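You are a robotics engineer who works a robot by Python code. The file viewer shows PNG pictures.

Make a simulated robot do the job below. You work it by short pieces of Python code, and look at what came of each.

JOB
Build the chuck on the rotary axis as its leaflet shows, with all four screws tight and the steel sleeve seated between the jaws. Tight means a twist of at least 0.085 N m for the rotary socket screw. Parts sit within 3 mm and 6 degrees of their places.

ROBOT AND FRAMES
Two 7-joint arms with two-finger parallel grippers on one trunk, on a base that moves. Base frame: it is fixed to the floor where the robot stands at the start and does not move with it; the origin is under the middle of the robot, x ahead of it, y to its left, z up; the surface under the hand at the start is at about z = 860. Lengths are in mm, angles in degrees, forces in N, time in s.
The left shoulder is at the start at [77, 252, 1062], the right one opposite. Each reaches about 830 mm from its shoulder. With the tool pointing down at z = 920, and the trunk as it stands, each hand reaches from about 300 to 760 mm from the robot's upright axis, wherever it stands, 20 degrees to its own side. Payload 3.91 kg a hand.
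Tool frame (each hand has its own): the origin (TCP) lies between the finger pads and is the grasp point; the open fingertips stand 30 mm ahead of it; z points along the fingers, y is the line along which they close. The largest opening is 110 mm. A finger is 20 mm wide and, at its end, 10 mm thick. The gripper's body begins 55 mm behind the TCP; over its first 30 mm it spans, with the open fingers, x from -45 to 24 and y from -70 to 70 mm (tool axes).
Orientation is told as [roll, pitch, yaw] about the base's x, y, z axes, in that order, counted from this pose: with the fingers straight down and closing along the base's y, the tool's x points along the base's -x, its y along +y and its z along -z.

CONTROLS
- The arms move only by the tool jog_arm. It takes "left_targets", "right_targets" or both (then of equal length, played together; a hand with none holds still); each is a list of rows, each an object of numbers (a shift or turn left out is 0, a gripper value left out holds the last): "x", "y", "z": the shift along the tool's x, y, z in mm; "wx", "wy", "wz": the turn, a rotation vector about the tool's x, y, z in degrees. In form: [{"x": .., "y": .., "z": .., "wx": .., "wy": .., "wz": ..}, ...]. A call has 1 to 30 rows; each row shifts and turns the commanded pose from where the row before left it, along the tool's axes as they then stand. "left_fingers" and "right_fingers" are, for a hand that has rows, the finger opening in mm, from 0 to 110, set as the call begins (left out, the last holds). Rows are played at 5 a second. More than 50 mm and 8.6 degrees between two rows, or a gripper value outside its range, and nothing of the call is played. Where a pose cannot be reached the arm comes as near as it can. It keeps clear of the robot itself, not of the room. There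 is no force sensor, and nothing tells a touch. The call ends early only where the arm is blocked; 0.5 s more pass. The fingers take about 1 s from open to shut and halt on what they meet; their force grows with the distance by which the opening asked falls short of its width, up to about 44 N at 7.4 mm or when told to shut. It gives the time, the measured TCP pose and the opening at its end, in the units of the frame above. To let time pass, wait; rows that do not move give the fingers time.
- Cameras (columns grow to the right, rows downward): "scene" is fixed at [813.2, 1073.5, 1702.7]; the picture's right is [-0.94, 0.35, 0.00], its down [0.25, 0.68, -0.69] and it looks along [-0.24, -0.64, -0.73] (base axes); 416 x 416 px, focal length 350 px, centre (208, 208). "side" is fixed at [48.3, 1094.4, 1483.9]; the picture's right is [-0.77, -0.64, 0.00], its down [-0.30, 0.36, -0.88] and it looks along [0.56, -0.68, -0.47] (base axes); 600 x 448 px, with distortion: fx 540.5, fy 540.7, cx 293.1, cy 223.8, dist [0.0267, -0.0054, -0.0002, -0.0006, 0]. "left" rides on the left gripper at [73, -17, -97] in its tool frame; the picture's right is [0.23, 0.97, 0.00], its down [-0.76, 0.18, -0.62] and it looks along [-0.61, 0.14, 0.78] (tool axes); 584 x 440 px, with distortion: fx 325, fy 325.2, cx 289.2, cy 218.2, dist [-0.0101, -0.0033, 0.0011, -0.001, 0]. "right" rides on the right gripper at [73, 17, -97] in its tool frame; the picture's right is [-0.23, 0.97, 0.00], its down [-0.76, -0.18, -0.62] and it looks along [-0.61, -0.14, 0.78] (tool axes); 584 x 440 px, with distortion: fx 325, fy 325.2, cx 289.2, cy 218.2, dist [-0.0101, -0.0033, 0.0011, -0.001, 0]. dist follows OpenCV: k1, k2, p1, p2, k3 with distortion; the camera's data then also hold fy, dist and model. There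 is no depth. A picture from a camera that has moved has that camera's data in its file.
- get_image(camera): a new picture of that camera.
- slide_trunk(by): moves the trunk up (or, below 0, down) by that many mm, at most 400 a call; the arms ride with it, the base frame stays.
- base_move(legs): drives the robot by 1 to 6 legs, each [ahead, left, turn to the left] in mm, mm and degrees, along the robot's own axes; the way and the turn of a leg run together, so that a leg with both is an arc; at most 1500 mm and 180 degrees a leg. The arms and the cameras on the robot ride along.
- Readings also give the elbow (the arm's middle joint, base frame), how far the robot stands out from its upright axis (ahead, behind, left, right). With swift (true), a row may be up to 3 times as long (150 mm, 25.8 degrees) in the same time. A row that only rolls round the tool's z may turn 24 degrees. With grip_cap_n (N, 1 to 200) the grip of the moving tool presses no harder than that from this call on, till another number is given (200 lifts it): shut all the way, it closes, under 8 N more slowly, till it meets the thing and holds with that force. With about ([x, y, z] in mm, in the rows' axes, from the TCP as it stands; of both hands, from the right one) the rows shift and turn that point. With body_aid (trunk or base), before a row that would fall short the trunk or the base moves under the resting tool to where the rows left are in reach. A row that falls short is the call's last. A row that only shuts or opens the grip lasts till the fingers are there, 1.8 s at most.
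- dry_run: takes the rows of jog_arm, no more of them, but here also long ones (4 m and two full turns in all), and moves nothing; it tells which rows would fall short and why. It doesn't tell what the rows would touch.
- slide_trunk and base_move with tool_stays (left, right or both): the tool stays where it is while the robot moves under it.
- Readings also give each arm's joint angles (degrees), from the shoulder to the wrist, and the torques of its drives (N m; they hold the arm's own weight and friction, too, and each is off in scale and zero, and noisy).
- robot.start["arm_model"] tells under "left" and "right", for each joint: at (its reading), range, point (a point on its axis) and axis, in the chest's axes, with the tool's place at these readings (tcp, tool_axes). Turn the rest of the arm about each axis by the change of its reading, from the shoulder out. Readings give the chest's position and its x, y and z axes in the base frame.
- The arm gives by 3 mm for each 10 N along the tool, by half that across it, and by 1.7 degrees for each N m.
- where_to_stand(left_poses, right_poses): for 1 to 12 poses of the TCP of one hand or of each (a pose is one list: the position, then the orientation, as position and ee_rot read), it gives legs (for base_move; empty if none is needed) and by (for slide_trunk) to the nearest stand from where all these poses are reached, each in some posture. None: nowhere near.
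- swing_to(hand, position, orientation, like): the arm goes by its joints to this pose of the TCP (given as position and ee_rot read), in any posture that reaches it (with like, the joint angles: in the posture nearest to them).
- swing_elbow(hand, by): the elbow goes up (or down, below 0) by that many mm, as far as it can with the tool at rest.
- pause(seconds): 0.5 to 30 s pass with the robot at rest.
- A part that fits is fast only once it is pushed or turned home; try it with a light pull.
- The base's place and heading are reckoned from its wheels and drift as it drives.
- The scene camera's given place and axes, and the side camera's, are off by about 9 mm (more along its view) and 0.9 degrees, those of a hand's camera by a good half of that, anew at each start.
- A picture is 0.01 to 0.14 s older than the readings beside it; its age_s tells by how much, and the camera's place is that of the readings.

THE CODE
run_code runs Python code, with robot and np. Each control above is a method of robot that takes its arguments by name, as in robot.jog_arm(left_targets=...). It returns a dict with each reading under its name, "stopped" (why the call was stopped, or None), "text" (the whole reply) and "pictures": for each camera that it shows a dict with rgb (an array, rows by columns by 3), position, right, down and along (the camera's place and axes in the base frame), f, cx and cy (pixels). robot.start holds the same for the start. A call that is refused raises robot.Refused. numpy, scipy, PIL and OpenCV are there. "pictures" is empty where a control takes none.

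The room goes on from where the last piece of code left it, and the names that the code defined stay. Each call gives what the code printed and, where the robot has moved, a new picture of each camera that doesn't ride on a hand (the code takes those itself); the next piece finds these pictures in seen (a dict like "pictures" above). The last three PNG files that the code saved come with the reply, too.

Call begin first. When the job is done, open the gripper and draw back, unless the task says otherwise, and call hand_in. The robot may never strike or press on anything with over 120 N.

Request:
begin()

```text
The code runs in /workdir/runs/start0.
time_s: 0.0
left_position: [437.7, 370.7, 1209.4]
left_ee_rot: [0.0, 0.0, 0.0]
left_grip_width: 109.9
left_joint angles: [15.3, 133.8, 42.5, 86.5, 132.4, -106.8, 26.3]
left_joint torques: [9.3, 8.51, 6.12, -3.18, 0.0, 0.06, 0.08]
left_elbow: [170.0, 479.6, 1289.9]
right_position: [363.3, -34.7, 1187.5]
right_ee_rot: [0.0, 0.0, -0.1]
right_grip_width: 109.7
right_joint angles: [151.0, 14.3, -65.9, 94.8, 123.8, -115.2, 94.4]
right_joint torques: [15.26, 2.22, 6.13, -4.67, -0.23, -0.04, -0.02]
right_elbow: [358.2, -308.6, 1230.5]
trunk travel left (down, up): [-325.0, 189.0]
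robot x, y, heading: [0.7, 2.0, 0.1]
stands out: [487.0, 311.0, 557.0, 377.0]
chest position: [60.3, -0.4, 1072.7]
chest axes: [[0.8457, 0.0, -0.5337], [0.0, 1.0, 0.0], [0.5337, 0.0, 0.8457]]
at 0 s; pictures: scene, side
```

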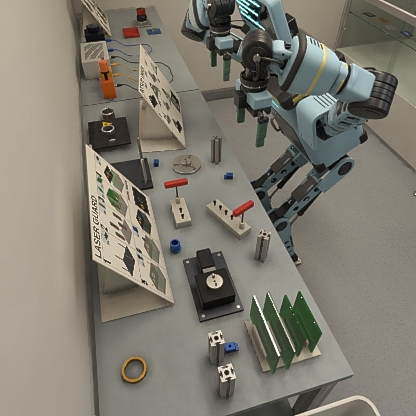

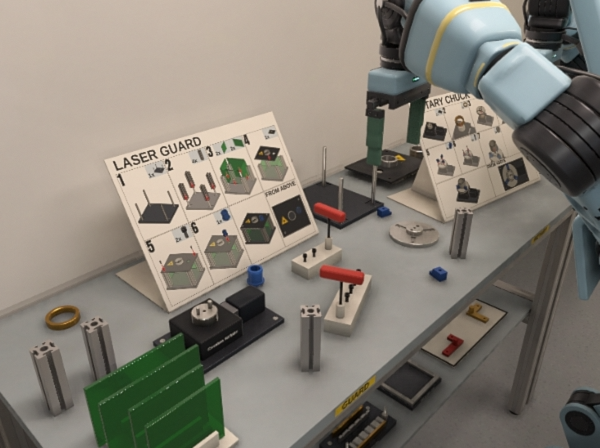

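```python
from PIL import Image
import cv2, json
def save(pic,name,scale=1):
    im=Image.fromarray(pic['rgb'])
    if scale!=1: im=im.resize((int(im.width*scale),int(im.height*scale)),Image.LANCZOS)
    im.save(name)
print(robot.start.keys())
print(robot.start['arm_model'])
L=robot.get_image(camera='left'); R=robot.get_image(camera='right')
print(L.keys())
print({k:v for k,v in L['pictures']['left'].items() if k!='rgb'})
save(L['pictures']['left'],'l.png',1.5); save(R['pictures']['right'],'r.png',1.5)
print(L['text'])
```

```text
dict_keys(['stopped', 'text', 'time_s', 'left_position', 'left_ee_rot', 'left_grip_width', 'left_joint angles', 'left_joint torques', 'left_elbow', 'right_position', 'right_ee_rot', 'right_grip_width', 'right_joint angles', 'right_joint torques', 'right_elbow', 'trunk travel left (down, up)', 'robot x, y, heading', 'stands out', 'chest position', 'chest axes', 'pictures', 'arm_model'])
{'left': {'at': [15.28, 133.85, 42.47, 86.53, 132.45, -106.84, 26.26], 'range': [[-66.0, 170.0], [-23.0, 147.0], [-147.0, 147.0], [2.0, 144.0], [-164.0, 164.0], [-115.0, 115.0], [-172.0, 172.0]], 'point': [[20.0, 182.0, 0.0], [20.0, 252.0, 0.0], [1.8, 324.0, 66.7], [-23.3, 478.0, 242.3], [26.3, 458.8, 330.3], [145.6, 370.4, 477.2], [175.0, 370.4, 430.7]], 'axis': [[0.0, -1.0, 0.0], [0.9646, 0.0, 0.2636], [0.1826, -0.7212, -0.6682], [0.7916, 0.511, -0.3351], [-0.571, 0.4232, -0.7035], [-0.3737, -0.897, -0.2363], [-0.5341, -0.0001, 0.8454]], 'slides': [False, False, False, False, False, False, False], 'tcp': [247.1, 370.4, 316.6], 'tool_axes': [[-0.8454, -0.0003, -0.5341], [-0.0004, 1.0, -0.0001], [0.5341, 0.0001, -0.8454]]}, 'right': {'at': [150.99, 14.31, -65.94, 94.79, 123.76, -115.16, 94.44], 'range': [[-66.0, 170.0], [-23.0, 147.0], [-147.0, 147.0], [2.0, 144.0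], [-164.0, 164.0], [-115.0, 115.0], [-172.0, 172.0]], 'point': [[20.0, -182.0, 0.0], [20.0, -252.0, 0.0], [66.9, -276.7, 84.6], [169.0, -307.7, 293.9], [154.4, -224.2, 351.9], [94.7, -35.7, 419.4], [124.1, -35.7, 372.9]], 'axis': [[0.0, -1.0, 0.0], [0.8745, 0.0, -0.485], [0.4699, -0.2472, 0.8474], [-0.8474, -0.395, 0.3547], [-0.2854, 0.9023, 0.323], [0.8431, 0.0761, 0.5323], [0.5339, 0.0003, -0.8456]], 'slides': [False, False, False, False, False, False, False], 'tcp': [196.2, -35.7, 258.8], 'tool_axes': [[-0.8456, 0.0014, -0.5339], [0.001, 1.0, 0.001], [0.5339, 0.0003, -0.8456]]}}
dict_keys(['stopped', 'text', 'taken', 'pictures'])
{'position': array([ 364.6,  353.2, 1305.8]), 'right': array([-2.281e-01,  9.737e-01, -6.000e-04]), 'down': array([0.7601, 0.1785, 0.6249]), 'along': array([ 0.6085,  0.1421, -0.7807]), 'f': 325.0, 'cx': 289.2, 'cy': 218.2, 'fy': 325.2, 'dist': array([-0.0101, -0.0033,  0.0011, -0.001 ,  0.    ]), 'model': 'radial', 'age_s': 0.037}
taken
at 0 s; pictures: l.png, r.png
```

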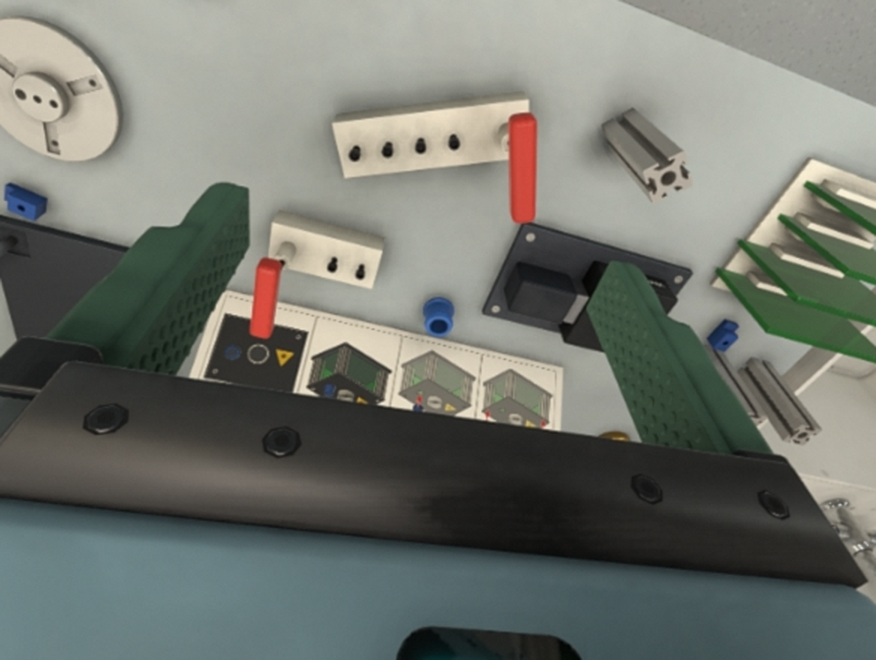

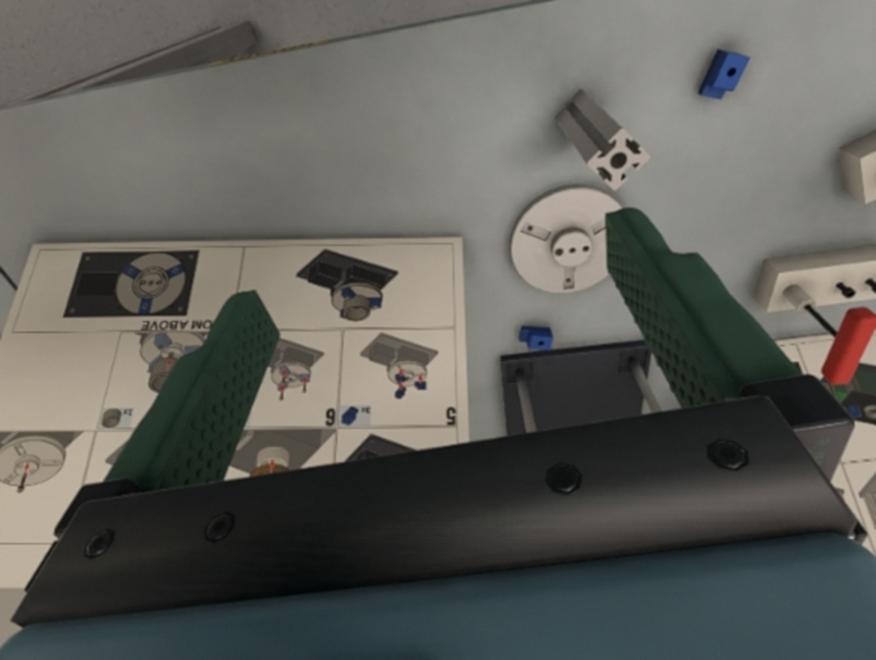

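```python
from scipy.spatial.transform import Rotation as Rot
import time
R0=np.diag([-1.,1.,-1.])
def rpy2R(r): return Rot.from_euler('xyz',r,degrees=True).as_matrix()@R0
def R2rpy(R): return Rot.from_matrix(R@R0.T).as_euler('xyz',degrees=True)
S={'last':robot.start}
def upd(r):
    if 'left_position' in r: S['last']=r
    return r
def pose(h):
    r=S['last']; return np.array(r[h+'_position'],float), rpy2R(r[h+'_ee_rot'])
def ray(pic,u,v):
    K=np.array([[pic['f'],0,pic['cx']],[0,pic.get('fy',pic['f']),pic['cy']],[0,0,1.]])
    d=np.array(pic.get('dist',np.zeros(5)),float)
    p=cv2.undistortPoints(np.array([[[u,v]]],float),K,d)[0,0]
    w=np.array(pic['right'])*p[0]+np.array(pic['down'])*p[1]+np.array(pic['along'])
    return np.array(pic['position'],float), w/np.linalg.norm(w)
def onz(pic,u,v,z):
    o,d=ray(pic,u,v); return o+d*(z-o[2])/d[2]
def proj(pic,P):
    P=np.atleast_2d(np.array(P,float))
    K=np.array([[pic['f'],0,pic['cx']],[0,pic.get('fy',pic['f']),pic['cy']],[0,0,1.]])
    d=np.array(pic.get('dist',np.zeros(5)),float)
    M=np.array([pic['right'],pic['down'],pic['along']],float)
    Q=(P-np.array(pic['position']))@M.T
    return cv2.projectPoints(Q,np.zeros(3),np.zeros(3),K,d)[0][:,0,:]
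def tri(obs):
    A=np.zeros((3,3));b=np.zeros(3);rs=[]
    for pic,u,v in obs:
        o,d=ray(pic,u,v);M=np.eye(3)-np.outer(d,d);A+=M;b+=M@o;rs.append((o,M))
    p=np.linalg.solve(A,b)
    return p,[round(float(np.linalg.norm(M@(p-o))),2) for o,M in rs]
np.set_printoptions(precision=2,suppress=True)
pl=L['pictures']['left'];pr=R['pictures']['right']
for n,(u,v,z) in dict(disc=(38,97,875),blk4=(430,130,885),blk2=(325,245,885),rot=(590,290,865),jawA=(25,200,870),jawC=(725,335,870),bluebush=(438,318,880),ext=(632,130,860)).items():
    print(n,onz(pl,u/1.5,v/1.5,z))
for n,(u,v,z) in dict(disc=(570,248,875),jawB=(728,72,870),jawA=(537,338,870),lf1=(462,238,860),lf2=(33,243,860),ext=(575,110,860)).items():
    print(n,onz(pr,u/1.5,v/1.5,z))
sc=robot.start['pictures']['scene'];sd=robot.start['pictures']['side']
for n,a,b in [('rot',(214,280),(204,310)),('ring',(134,370),(62,317)),('disc',(187,163),(414,231)),('jawB',(229,176),(438,273)),('sleeve',(106,126),(392,157))]:
    print(n,tri([(sc,*a),(sd,*b)]))
save(sc,'sc.png',2.5);save(sd,'sd.png',2)
```

```text
disc [537.01  57.04 875.  ]
blk4 [487.42 378.52 885.  ]
blk2 [616.77 303.13 885.  ]
rot [618.24 587.79 865.  ]
jawA [641.45  17.53 870.  ]
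jawC [637.59 765.56 870.  ]
bluebush [682.65 432.22 880.  ]
ext [453.21 554.63 860.  ]
disc [547.47  56.83 875.  ]
jawB [421.88 186.84 870.  ]
jawA [656.8   15.24 870.  ]
lf1 [521.59 -42.34 860.  ]
lf2 [ 429.13 -454.04  860.  ]
ext [426.9   71.52 860.  ]
rot (array([631.57, 627.15, 931.89]), [4.93, 4.93])
ring (array([873.39, 753.41, 876.77]), [3.04, 3.04])
disc (array([529.87,  89.99, 883.66]), [13.71, 13.71])
jawB (array([410.97, 208.64, 879.61]), [12.49, 12.49])
sleeve (array([ 772.63, -219.32,  911.35]), [16.43, 16.43])
at 0 s; pictures: sc.png, sd.png
```

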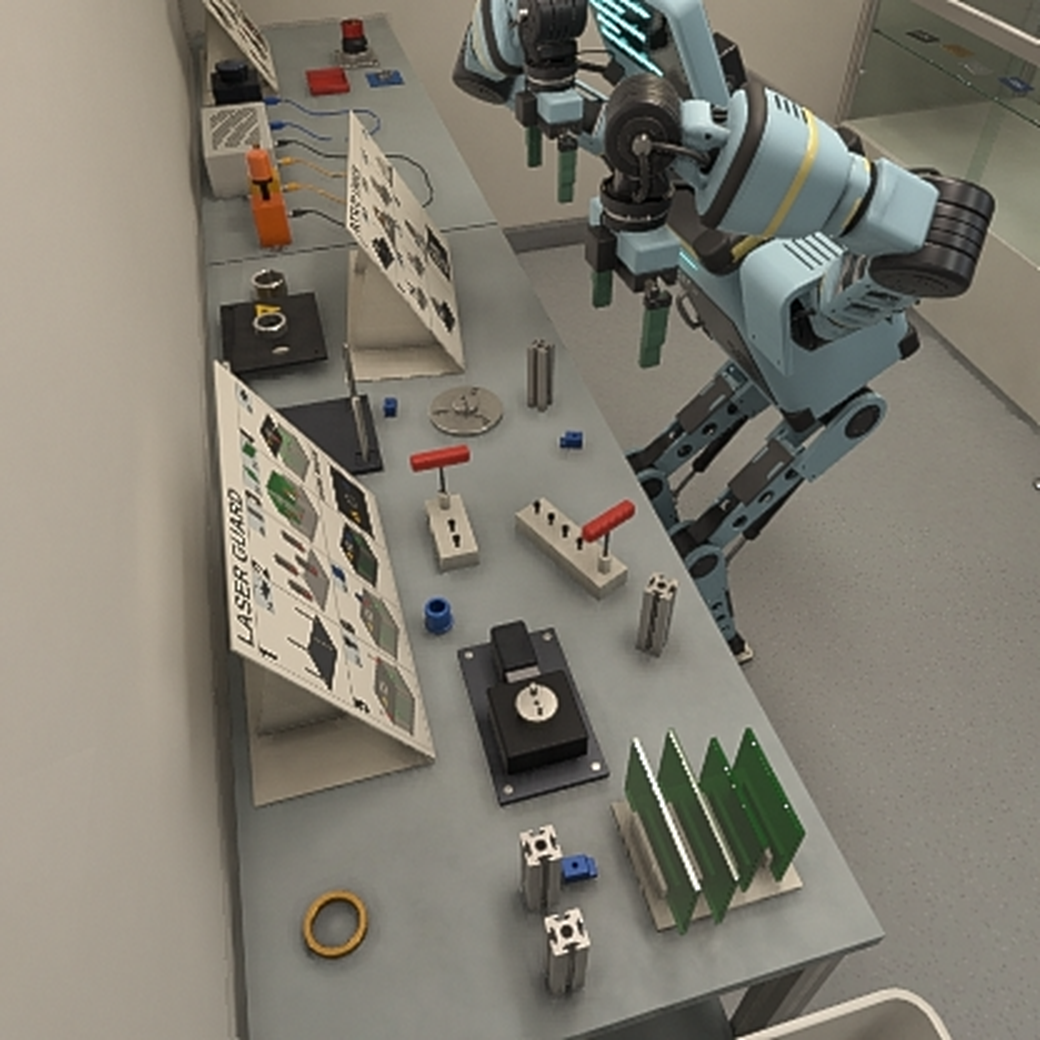

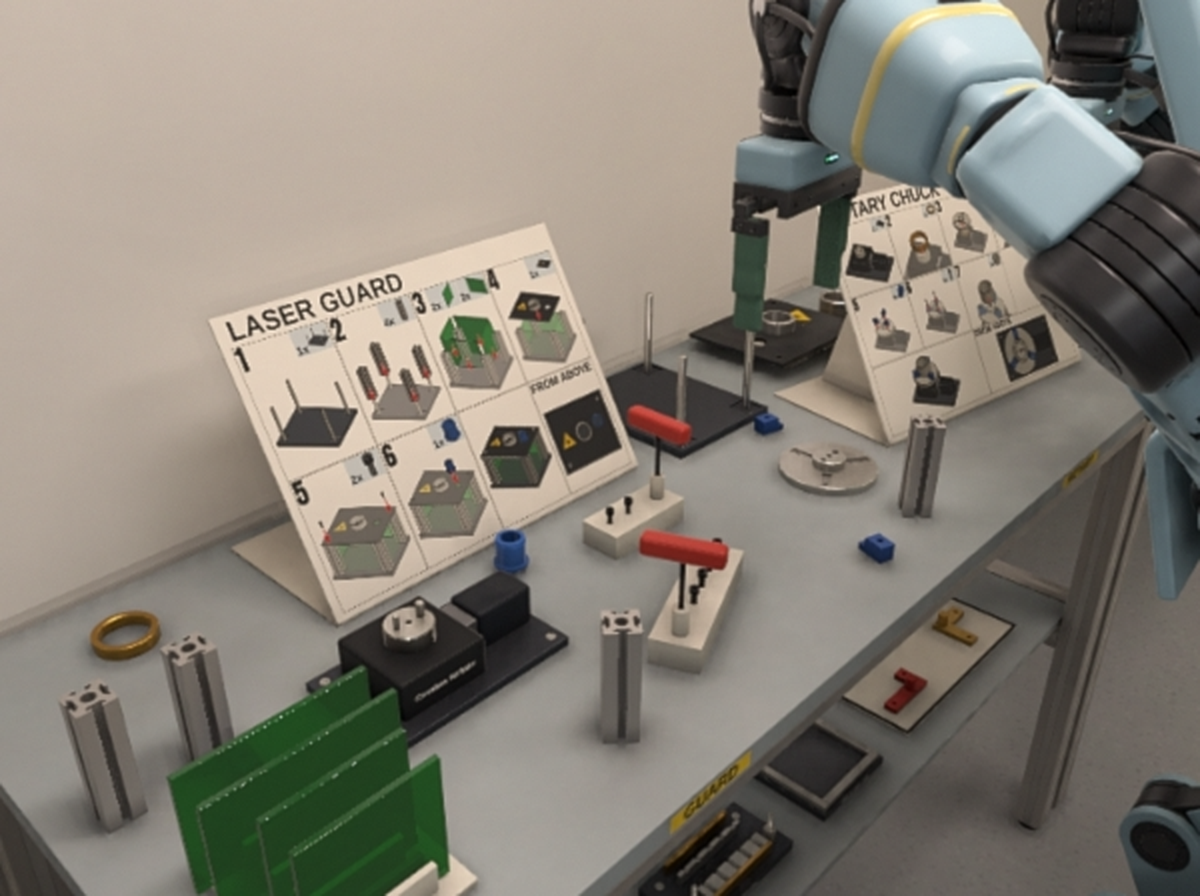

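```python
def rows_to(p0,Ra,p1,Rb,step=40,astep=7,n=None):
    rv=Rot.from_matrix(Ra.T@Rb).as_rotvec()
    d=np.array(p1,float)-p0
    if n is None: n=max(1,int(np.ceil(max(np.linalg.norm(d)/step,np.degrees(np.linalg.norm(rv))/astep))))
    rows=[];Rc=Ra.copy()
    for i in range(n):
        s=Rc.T@(d/n); w=np.degrees(rv/n)
        rows.append(dict(x=float(s[0]),y=float(s[1]),z=float(s[2]),wx=float(w[0]),wy=float(w[1]),wz=float(w[2])))
        Rc=Rc@Rot.from_rotvec(rv/n).as_matrix()
    return rows
def jog(h,rows,fing=None,**kw):
    r=None
    for i in range(0,len(rows),30):
        a={h+'_targets':rows[i:i+30]}
        if fing is not None: a[h+'_fingers']=fing
        r=upd(robot.jog_arm(**a,**kw))
        if r['stopped']: print('STOPPED',r['stopped']); break
    return r
def st(h):
    r=S['last']; print(h,r[h+'_position'],r[h+'_ee_rot'],'grip',r[h+'_grip_width'],'J',r[h+'_joint angles'],'t',r['time_s'])
def move(h,p=None,rpy=None,step=40,astep=7,fing=None,dry=False,Rb=None,**kw):
    p0,Ra=pose(h)
    if p is None: p=p0
    if Rb is None: Rb=Ra if rpy is None else rpy2R(rpy)
    rows=rows_to(p0,Ra,p,Rb,step,astep)
    if dry:
        r=robot.dry_run(**{h+'_targets':rows[:30]}); print(r['text']); return r
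    r=jog(h,rows,fing,**kw); st(h); return r
def snap(h,name=None,scale=1.5,flip=False):
    pic=robot.get_image(camera=h)['pictures'][h]
    if h in('left','right'):
        pic['tcp'],pic['R']=pose(h); pic['hand']=h
    if name:
        im=Image.fromarray(pic['rgb'][::-1,::-1] if flip else pic['rgb'])
        im.resize((int(im.width*scale),int(im.height*scale)),Image.LANCZOS).save(name)
    return pic
r=move('right',[400,-215,1160],[0,-28,-5],dry=True)
```

```text
every row is in reach
at 0 s; pictures: scene, side
```

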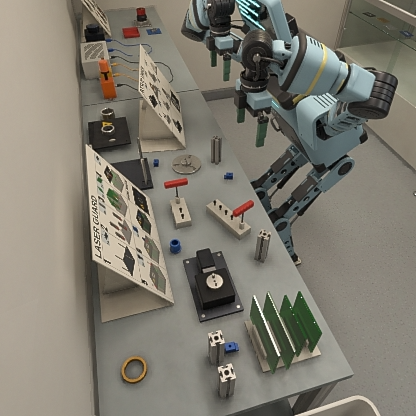

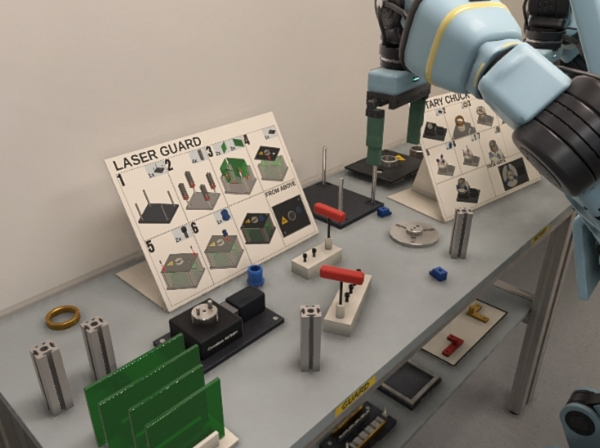

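```python
r=move('right',[400,-215,1160],[0,-28,-5])
p1=snap('right','r.png',2,flip=True)
```

```text
right [399.9, -214.6, 1160.0] [-0.2, -28.0, -4.7] grip 109.7 J [149.9, 48.2, -66.0, 123.9, 103.3, -112.1, 82.1] t 1.5
at 2 s; pictures: scene, side, r.png
```

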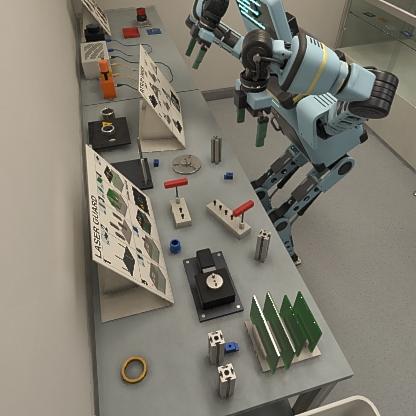

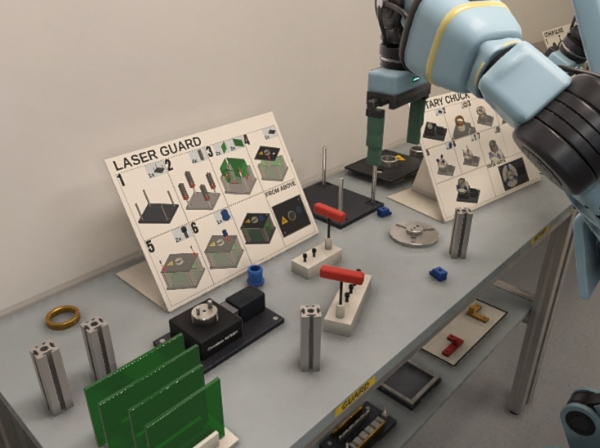

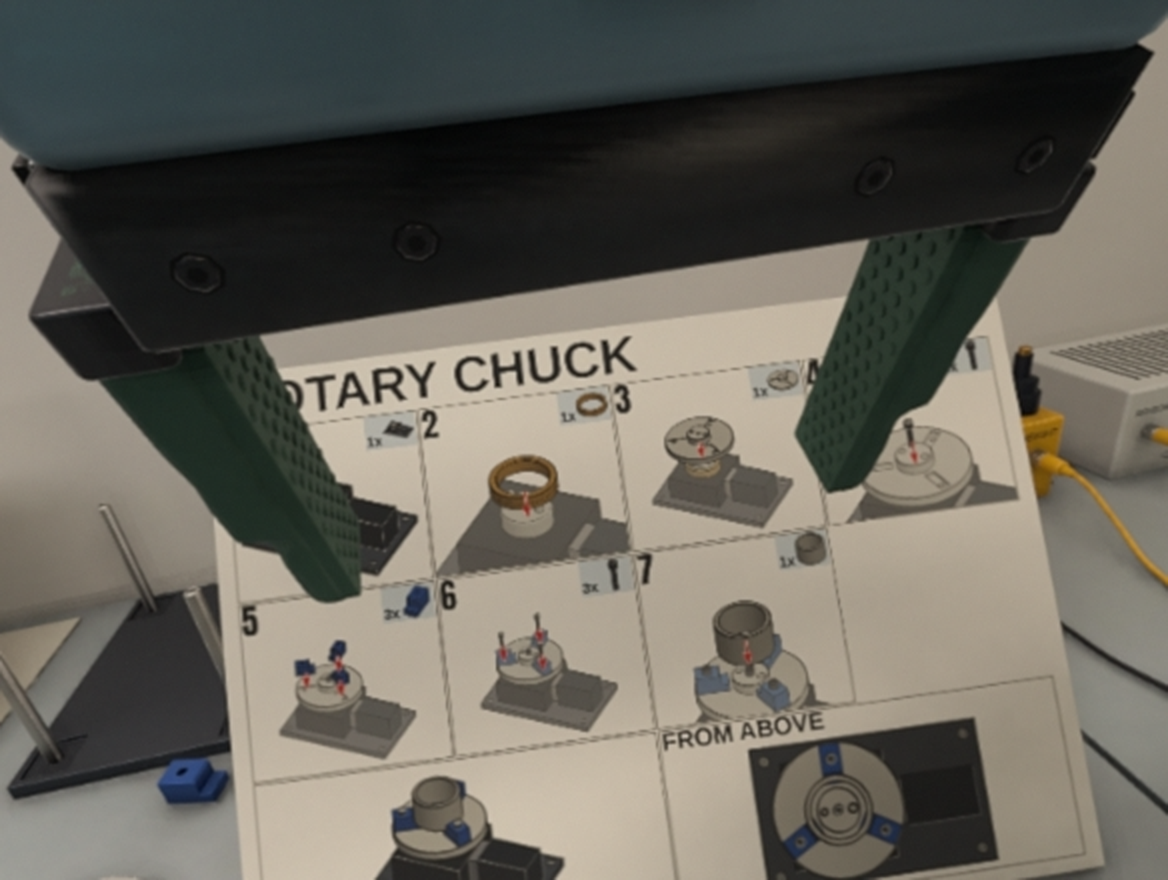

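```python
def f2(u,v,s=2): return (583.5-u/s+0.0,439.5-v/s+0.0)
# corners
print(tri([(pr,33/1.5,243/1.5),(p1,*f2(1103,865))]))
print('7 digit',tri([(pr,236/1.5,417/1.5),(p1,*f2(645,568))]))
print('6 digit',tri([(pr,330/1.5,416/1.5),(p1,*f2(448,596))]))
print('5 digit',tri([(pr,451/1.5,415/1.5),(p1,*f2(250,621))]))
print('from above',tri([(pr,152/1.5,283/1.5),(p1,*f2(838,810))]))
print('final',tri([(pr,357/1.5,310/1.5),(p1,*f2(437,792))]))
print('step4 screw',tri([(pr,23/1.5,487/1.5),(p1,*f2(909,424))]))
```

```text
(array([ 436.54, -477.53,  837.27]), [0.13, 0.13])
7 digit (array([ 605.09, -288.95,  972.69]), [4.55, 4.55])
6 digit (array([ 580.04, -174.38, 1010.56]), [0.56, 0.56])
5 digit (array([ 601.76,  -74.73, 1010.82]), [0.4, 0.4])
from above (array([ 486.28, -345.92,  884.7 ]), [0.29, 0.29])
final (array([ 539.98, -148.07,  923.08]), [1.45, 1.45])
step4 screw (array([ 560.3 , -431.41, 1055.6 ]), [2.92, 2.92])
at 2 s; pictures: none, as the robot has not moved
```

```python
CAM={'left':np.array([73.,-17,-97]),'right':np.array([73.,17,-97])}
def look_pose(h,target,rpy,dist,uv=(289,130)):
    Rm=rpy2R(rpy)
    if h=='right': rt,dn,al=np.array([-0.23,0.97,0]),np.array([-0.76,-0.18,-0.62]),np.array([-0.61,-0.14,0.78])
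    else: rt,dn,al=np.array([0.23,0.97,0]),np.array([-0.76,0.18,-0.62]),np.array([-0.61,0.14,0.78])
    d=al+rt*(uv[0]-289.2)/325+dn*(uv[1]-218.2)/325; d/=np.linalg.norm(d)
    return np.array(target,float)-Rm@(d*dist+CAM[h])
nl=np.array([-0.9,0.2,0.39]);A=np.array([580,-174,1010.])
def clear(p,rpy):
    Rm=rpy2R(rpy)
    return [round(float((p+Rm@np.array(q)-A)@nl)) for q in [(-10,65,30),(-10,-65,30),(-45,70,-55),(-45,-70,-55)]]
for tg,rp in [([575,-150,985],[0,-38,-5]),([560,-290,1010],[0,-38,-5])]:
    p=look_pose('right',tg,rp,225);print(p,clear(p,rp))
    move('right',p,rp,dry=True)
```

```text
[ 496.68 -140.18 1061.97] [79, 63, 137, 120]
every row is in reach
[ 481.68 -280.18 1086.97] [74, 59, 132, 115]
every row is in reach
at 2 s; pictures: scene, side
```

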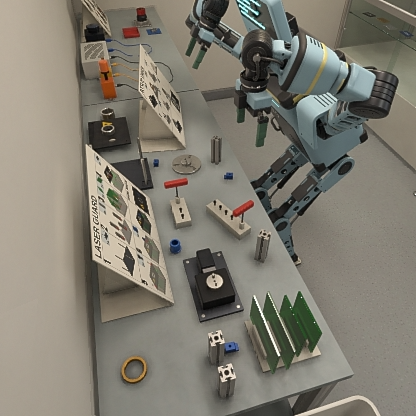

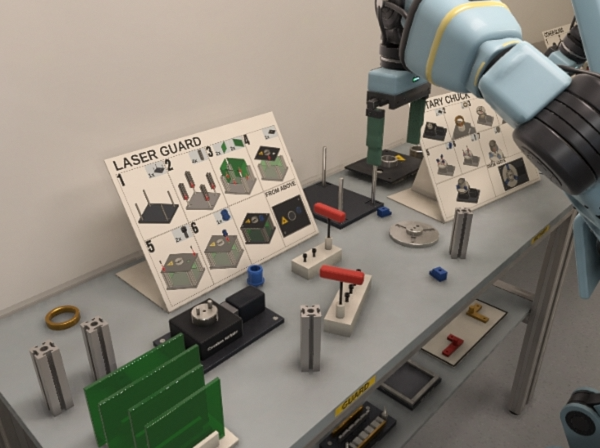

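```python
LP=[]
for i,(tg,rp) in enumerate([([575,-150,985],[0,-38,-5]),([565,-320,1020],[0,-38,-5]),([495,-320,905],[0,-25,-5])]):
    p=look_pose('right',tg,rp,225);print(p,clear(p,rp))
    if min(clear(p,rp))<45: continue
    move('right',p,rp)
    pic=snap('right');LP.append(pic)
    Image.fromarray(pic['rgb'][:270][::-1,::-1]).resize((584*2+292,675),Image.LANCZOS).save(f'a{i}.png')
```

```text
[ 496.68 -140.18 1061.97] [79, 63, 137, 120]
right [495.7, -141.7, 1062.5] [0.1, -37.8, -5.4] grip 109.7 J [140.8, 37.9, -81.9, 123.2, 75.0, -98.1, 87.8] t 2.8
[ 486.68 -310.18 1096.97] [68, 52, 125, 108]
right [489.7, -308.5, 1094.5] [0.3, -38.4, -5.2] grip 109.7 J [142.8, 65.9, -77.1, 124.9, 80.7, -93.8, 62.0] t 4.2
[ 435.94 -311.87  997.74] [76, 61, 117, 100]
right [435.1, -312.2, 1000.2] [0.0, -24.7, -5.1] grip 109.7 J [138.1, 72.7, -82.5, 134.1, 86.3, -92.9, 65.7] t 5.4
at 5 s; pictures: scene, side, a0.png, a1.png, a2.png
```

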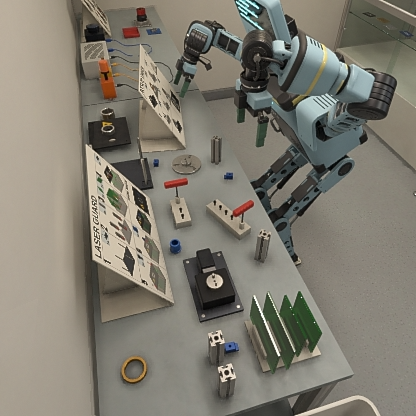

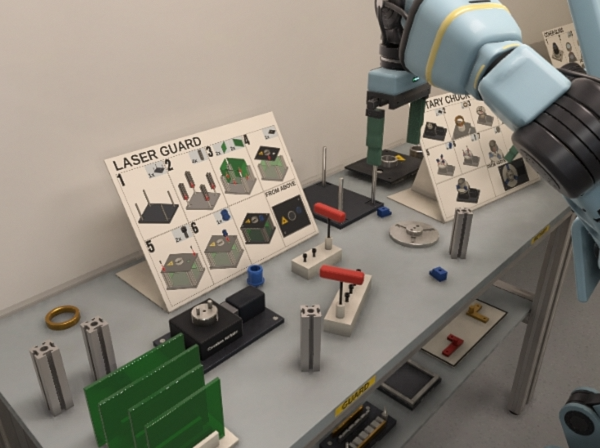

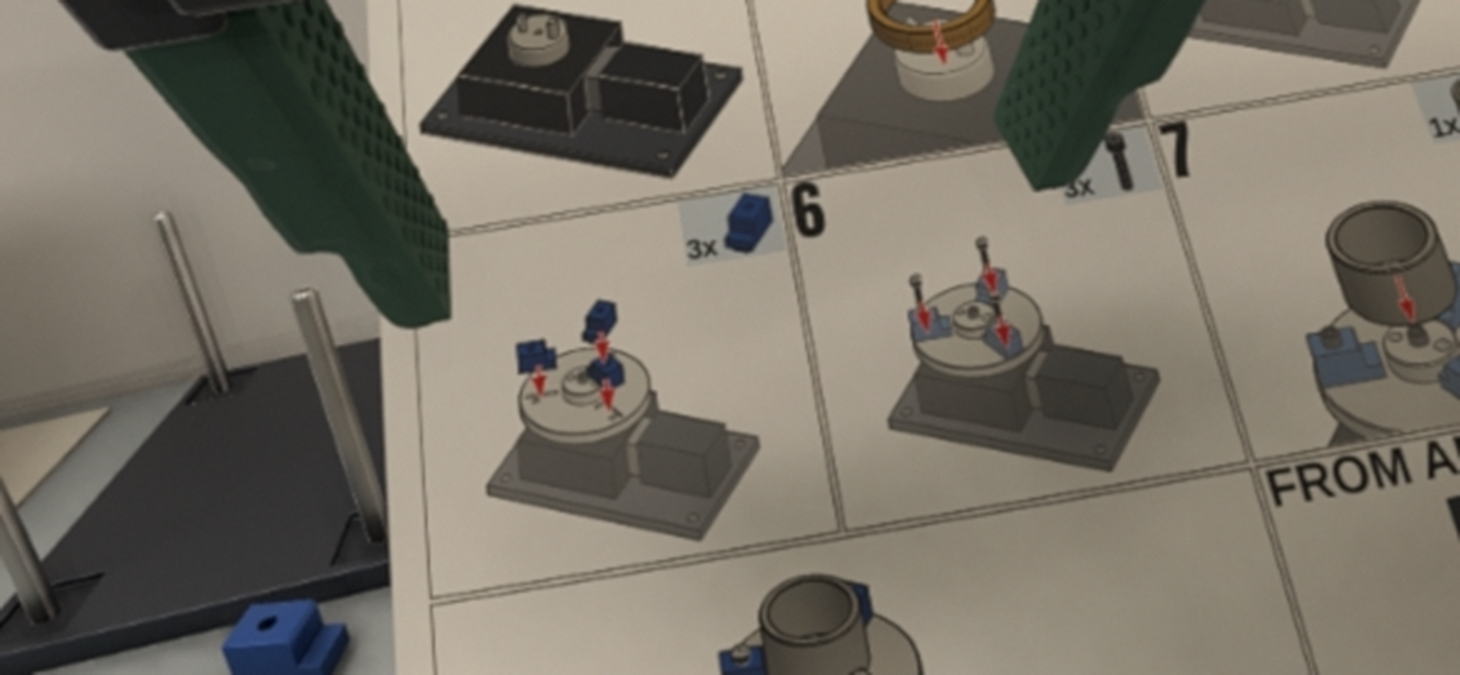

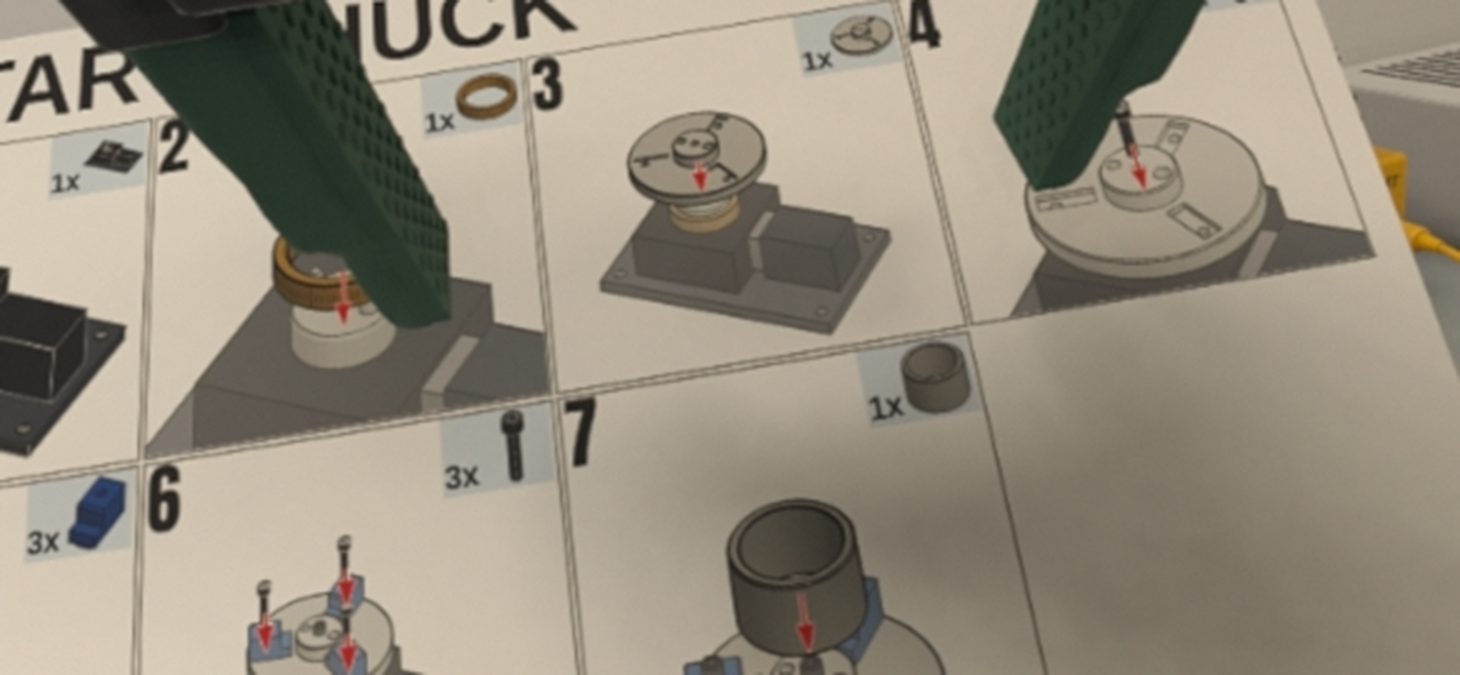

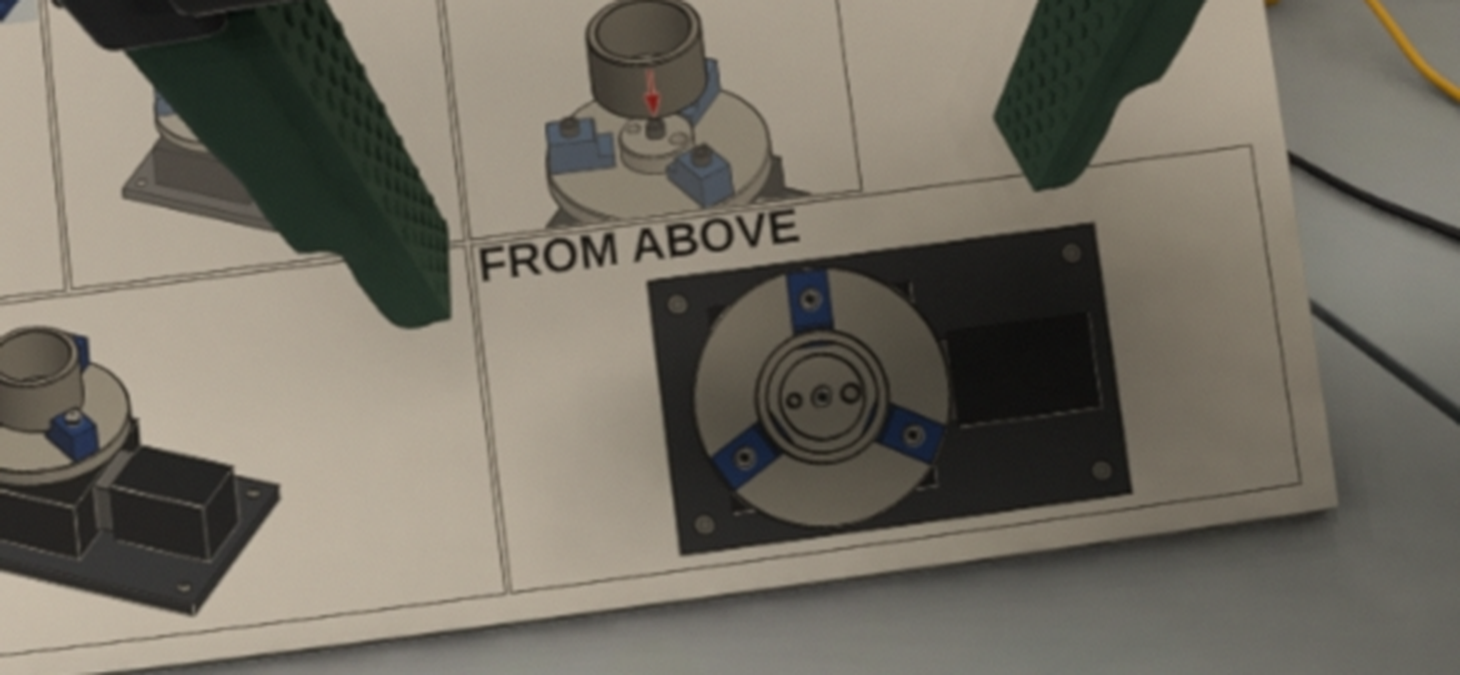

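```python
move('right',[400,-260,1170],[0,-20,-5])
print(onz(pl,620/1.5,0,860),onz(pl,875/1.5,103/1.5,860),onz(pr,0,110/1.5,860),onz(pr,550/1.5,0,860))
print(robot.where_to_stand.__doc__)
move('right',[640,-120,1230],[0,0,-10],dry=True)
```

```text
right [399.1, -259.9, 1170.4] [-0.3, -20.1, -4.8] grip 109.7 J [157.2, 54.0, -72.7, 116.6, 111.2, -113.2, 72.4] t 6.9
[366.41 500.17 860.  ] [381.82 749.98 860.  ] [ 316.2  -391.26  860.  ] [345.49  58.14 860.  ]
None
right hand would fall short: row 8 (row 8: joint 6 at its end (1 is at the shoulder); short by 36.0 mm and 3.0 degrees; no clear posture reaches the last pose from here; it does with the base 100.0 mm ahead and 0.0 to the left and the trunk moved by 150.0; it does with the tool turned by [17.0, -25.0, 0.0] degrees about the base axes; with body_aid the robot looks for a place from which the rows are in reach)
at 7 s; pictures: scene, side
```

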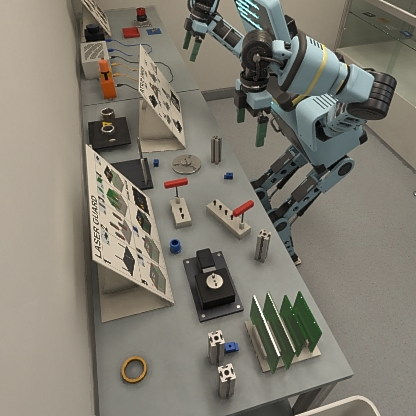

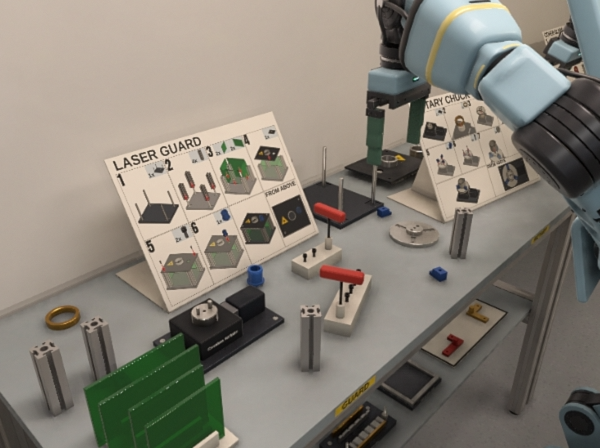

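```python
for p,rp in [([600,-40,1230],[10,-20,-30]),([620,-100,1240],[10,-25,-20]),([640,-150,1250],[0,-25,-10])]:
    move('right',p,rp,dry=True)
```

```text
every row is in reach
every row is in reach
every row is in reach
at 7 s; pictures: scene, side
```

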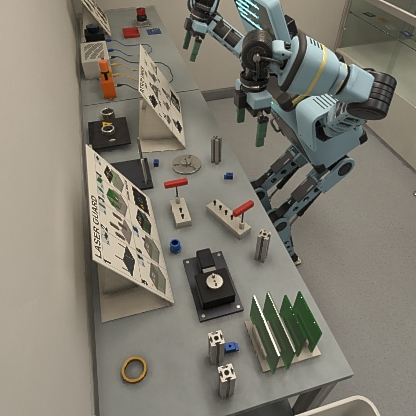

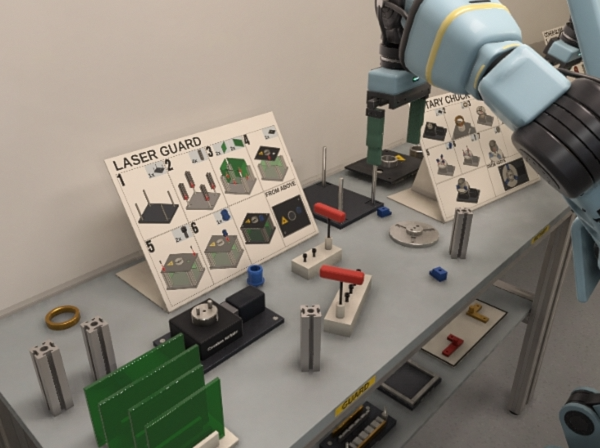

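```python
move('right',[470,-170,1240],[0,-22,-15])
move('right',[620,-20,1230],[5,-18,-30])
q1=snap('right','a0.png',2,flip=True)
move('right',[700,-100,1250],[0,-22,-20])
q2=snap('right','a1.png',2,flip=True)
```

```text
right [470.4, -171.1, 1240.3] [0.0, -21.7, -14.7] grip 109.7 J [162.0, 30.8, -77.9, 90.4, 104.3, -115.7, 77.0] t 8.2
right [611.6, -28.0, 1231.0] [4.8, -18.6, -29.4] grip 109.7 J [158.1, -10.2, -85.4, 25.0, 92.0, -108.5, 63.3] t 10.0
right [613.7, -28.8, 1232.3] [4.9, -18.6, -29.4] grip 109.7 J [158.2, -11.3, -85.6, 22.1, 91.6, -108.4, 61.5] t 10.4
at 10 s; pictures: scene, side, a0.png, a1.png
```

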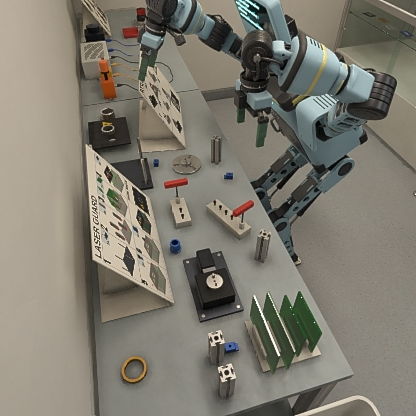

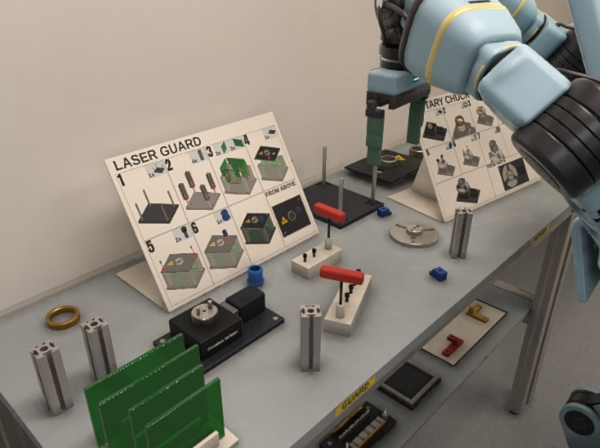

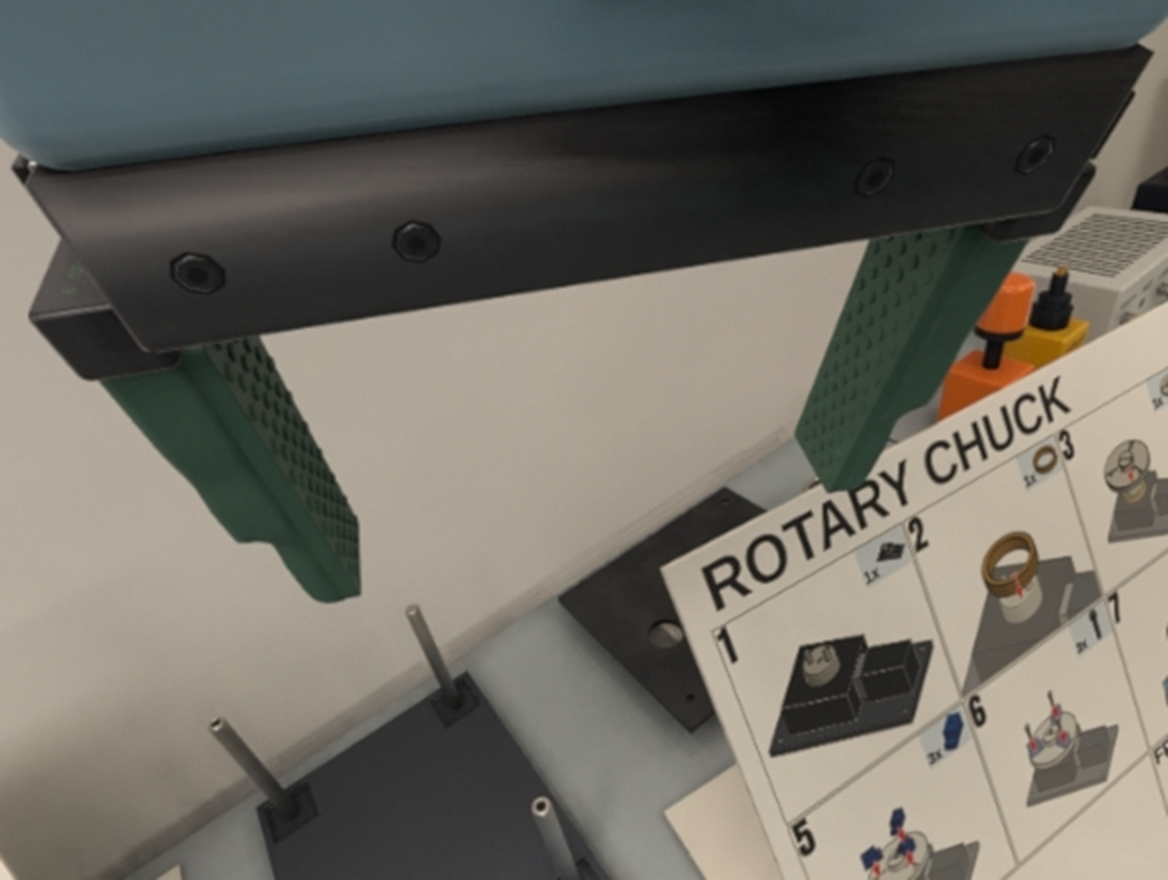

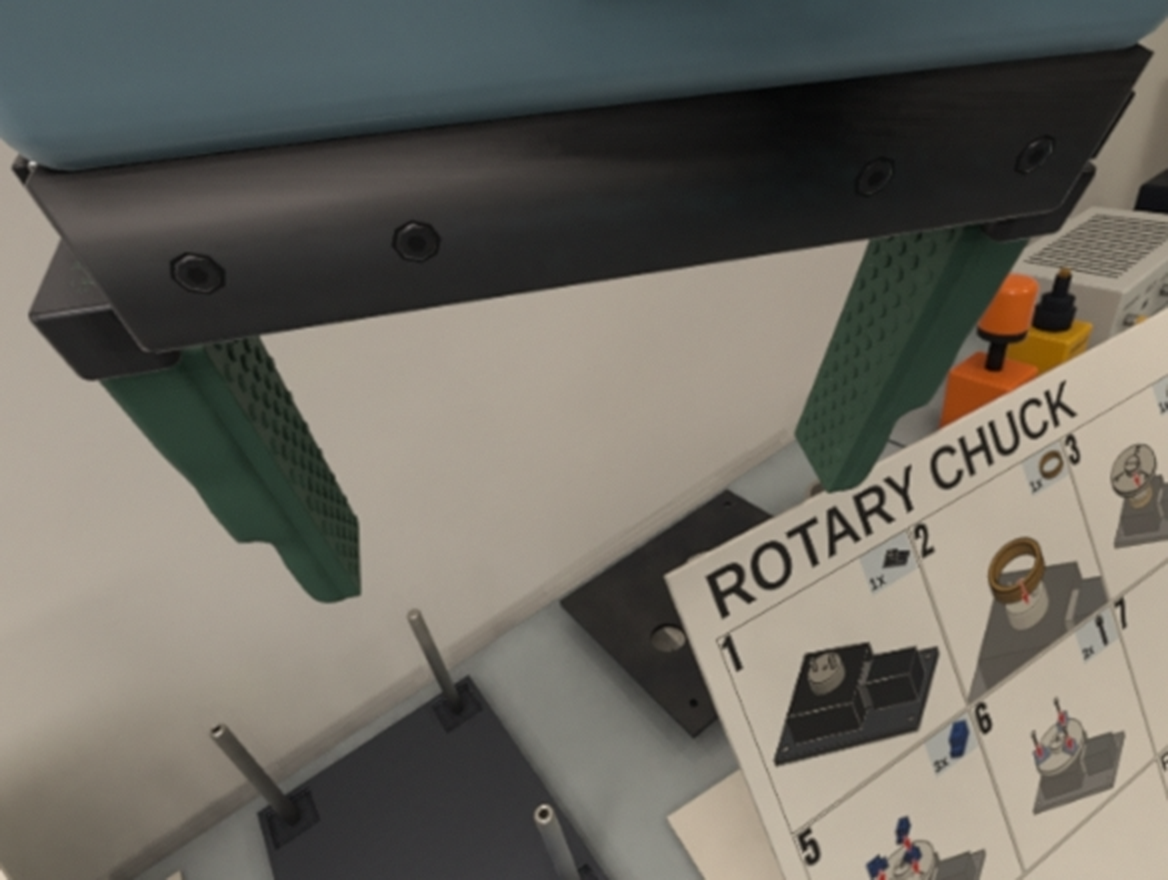

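```python
print(S['last']['text'])
r=move('right',[450,-150,1220],[0,-15,-10])
print(r['text'])
r=move('right',[380,-200,1150],[0,0,0])
```

```text
time_s: 10.4
left_position: [437.8, 371.1, 1209.3]
left_ee_rot: [0.0, 0.0, 0.0]
left_grip_width: 109.9
left_joint angles: [15.6, 134.1, 42.7, 85.8, 132.6, -107.4, 26.1]
left_joint torques: [9.63, 8.02, 6.4, -2.7, 0.04, 0.06, 0.08]
left_elbow: [170.8, 477.2, 1285.8]
right_position: [613.7, -28.8, 1232.3]
right_ee_rot: [4.9, -18.6, -29.4]
right_grip_width: 109.7
right_joint angles: [158.2, -11.3, -85.6, 22.1, 91.6, -108.4, 61.5]
right_joint torques: [19.99, 5.67, 1.92, -2.59, -0.52, 0.21, 0.01]
right_elbow: [338.0, -157.7, 1248.2]
right hand out of reach, approached as far as the arm can: row 1 (row 1: the arm would meet the robot's body; short by 36.0 mm and 3.0 degrees)
right joints allow a turn about the tool's z of: [110.0, -230.0]
trunk travel left (down, up): [-321.0, 194.0]
robot x, y, heading: [0.7, 2.0, 0.1]
stands out: [662.0, 312.0, 556.0, 316.0]
chest position: [60.8, 0.5, 1067.8]
chest axes: [[0.8433, -0.0001, -0.5374], [0.0, 1.0, -0.0002], [0.5374, 0.0002, 0.8433]]
right [451.7, -149.4, 1216.8] [0.2, -15.4, -10.1] grip 109.7 J [158.5, 30.0, -75.5, 92.9, 110.0, -115.3, 78.8] t 12.2
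time_s: 12.2
left_position: [437.7, 370.6, 1209.3]
left_ee_rot: [0.0, 0.0, 0.0]
left_grip_width: 109.9
left_joint angles: [15.5, 134.1, 42.6, 86.0, 132.6, -107.2, 26.1]
left_joint torques: [9.66, 8.11, 6.49, -2.99, 0.03, -0.01, 0.1]
left_elbow: [168.9, 478.3, 1287.0]
right_position: [451.7, -149.4, 1216.8]
right_ee_rot: [0.2, -15.4, -10.1]
right_grip_width: 109.7
right_joint angles: [158.5, 30.0, -75.5, 92.9, 110.0, -115.3, 78.8]
right_joint torques: [14.7, -0.82, 5.49, -4.92, -0.4, -0.08, -0.08]
right_elbow: [318.6, -391.5, 1243.7]
right joints allow a turn about the tool's z of: [90.0, -250.0]
trunk travel left (down, up): [-321.0, 194.0]
robot x, y, heading: [0.7, 2.0, 0.1]
stands out: [487.0, 312.0, 556.0, 467.0]
chest position: [60.3, -0.6, 1069.7]
chest axes: [[0.844, 0.0001, -0.5364], [-0.0001, 1.0, 0.0001], [0.5364, 0.0, 0.844]]
right [379.3, -200.3, 1152.9] [-0.1, 0.7, 0.1] grip 109.7 J [152.6, 43.5, -73.7, 109.8, 126.8, -114.9, 77.9] t 13.2
at 13 s; pictures: scene, side
```

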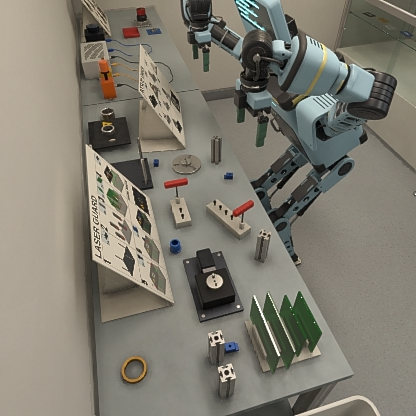

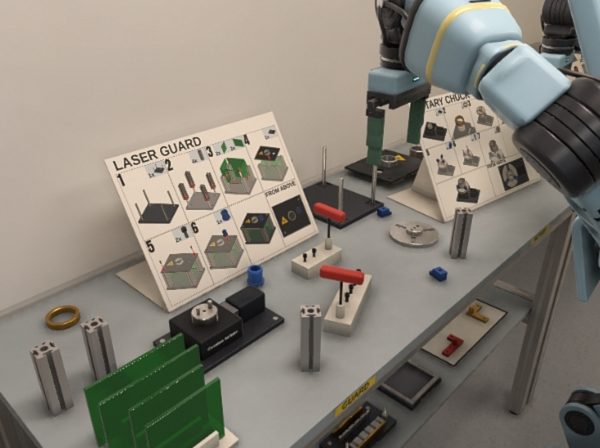

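```python
def jog(h,rows,fing=None,**kw):
    r=None
    for i in range(0,len(rows),30):
        a={h+'_targets':rows[i:i+30]}
        if fing is not None: a[h+'_fingers']=fing
        r=upd(robot.jog_arm(**a,**kw))
        bad=[l for l in r['text'].split('\n') if 'reach' in l or 'short' in l or 'block' in l]
        if r['stopped'] or bad:
            print('STOPPED',r['stopped'],bad); r['bad']=True; break
    return r
for nm,kw in dict(ring=dict(left_poses=[[873,753,890,0,0,0]]),ringR=dict(right_poses=[[873,753,890,0,0,0]]),ringt=dict(left_poses=[[873,753,890,0,-20,0]]),rot=dict(left_poses=[[631,627,930,0,0,0],[631,627,1060,0,0,0],[487,378,900,0,0,0],[487,378,1050,0,0,0]]),sl=dict(right_poses=[[800,-250,900,0,0,0]]),slL=dict(left_poses=[[800,-250,900,0,0,0]])).items():
    try: print(nm,robot.where_to_stand(**kw)['text'])
    except Exception as e: print(nm,e)
```

```text
ring legs: [[225.0, 450.0, 0.0], [0.0, 0.0, -15.0]]
by: 0.0
ringR legs: [[150.0, 600.0, 0.0], [0.0, 0.0, 60.0]]
by: 0.0
ringt legs: [[225.0, 300.0, 0.0], [0.0, 0.0, -15.0]]
by: 0.0
rot legs: [[150.0, 150.0, 0.0]]
by: 0.0
sl legs: [[150.0, 0.0, 0.0], [0.0, 0.0, 15.0]]
by: 0.0
slL legs: [[75.0, -150.0, 0.0], [0.0, 0.0, -60.0]]
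by: 0.0
at 13 s; pictures: scene, side
```

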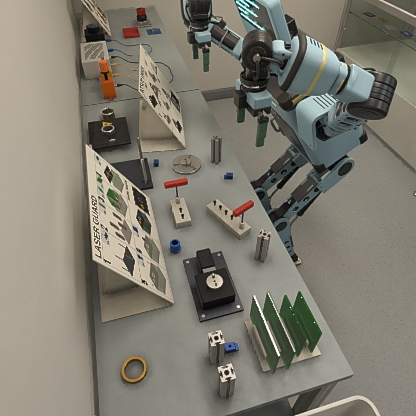

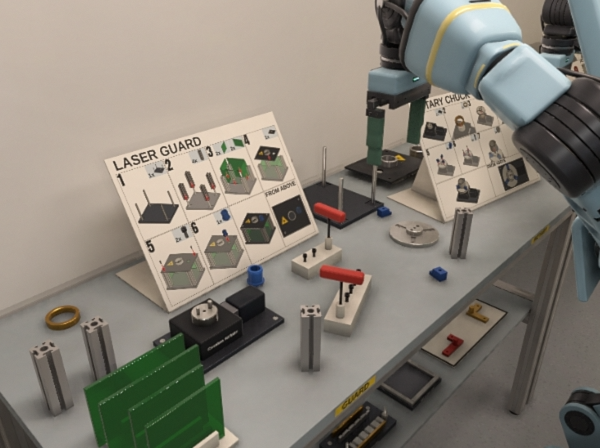

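```python
r=move('right',[330,-260,1100],[0,0,0])
r=jog('right',[dict(wz=-20)]*6)
st('right')
g1=snap('right','a0.png',2)
```

```text
right [327.9, -261.2, 1099.1] [0.2, -0.3, 0.1] grip 109.7 J [148.8, 59.8, -71.1, 126.7, 127.9, -112.7, 77.0] t 14.3
right [331.2, -261.5, 1098.3] [-0.2, 0.1, 120.3] grip 109.7 J [146.5, 59.3, -68.5, 126.5, 127.7, -113.9, -42.4] t 16.1
at 16 s; pictures: scene, side, a0.png
```

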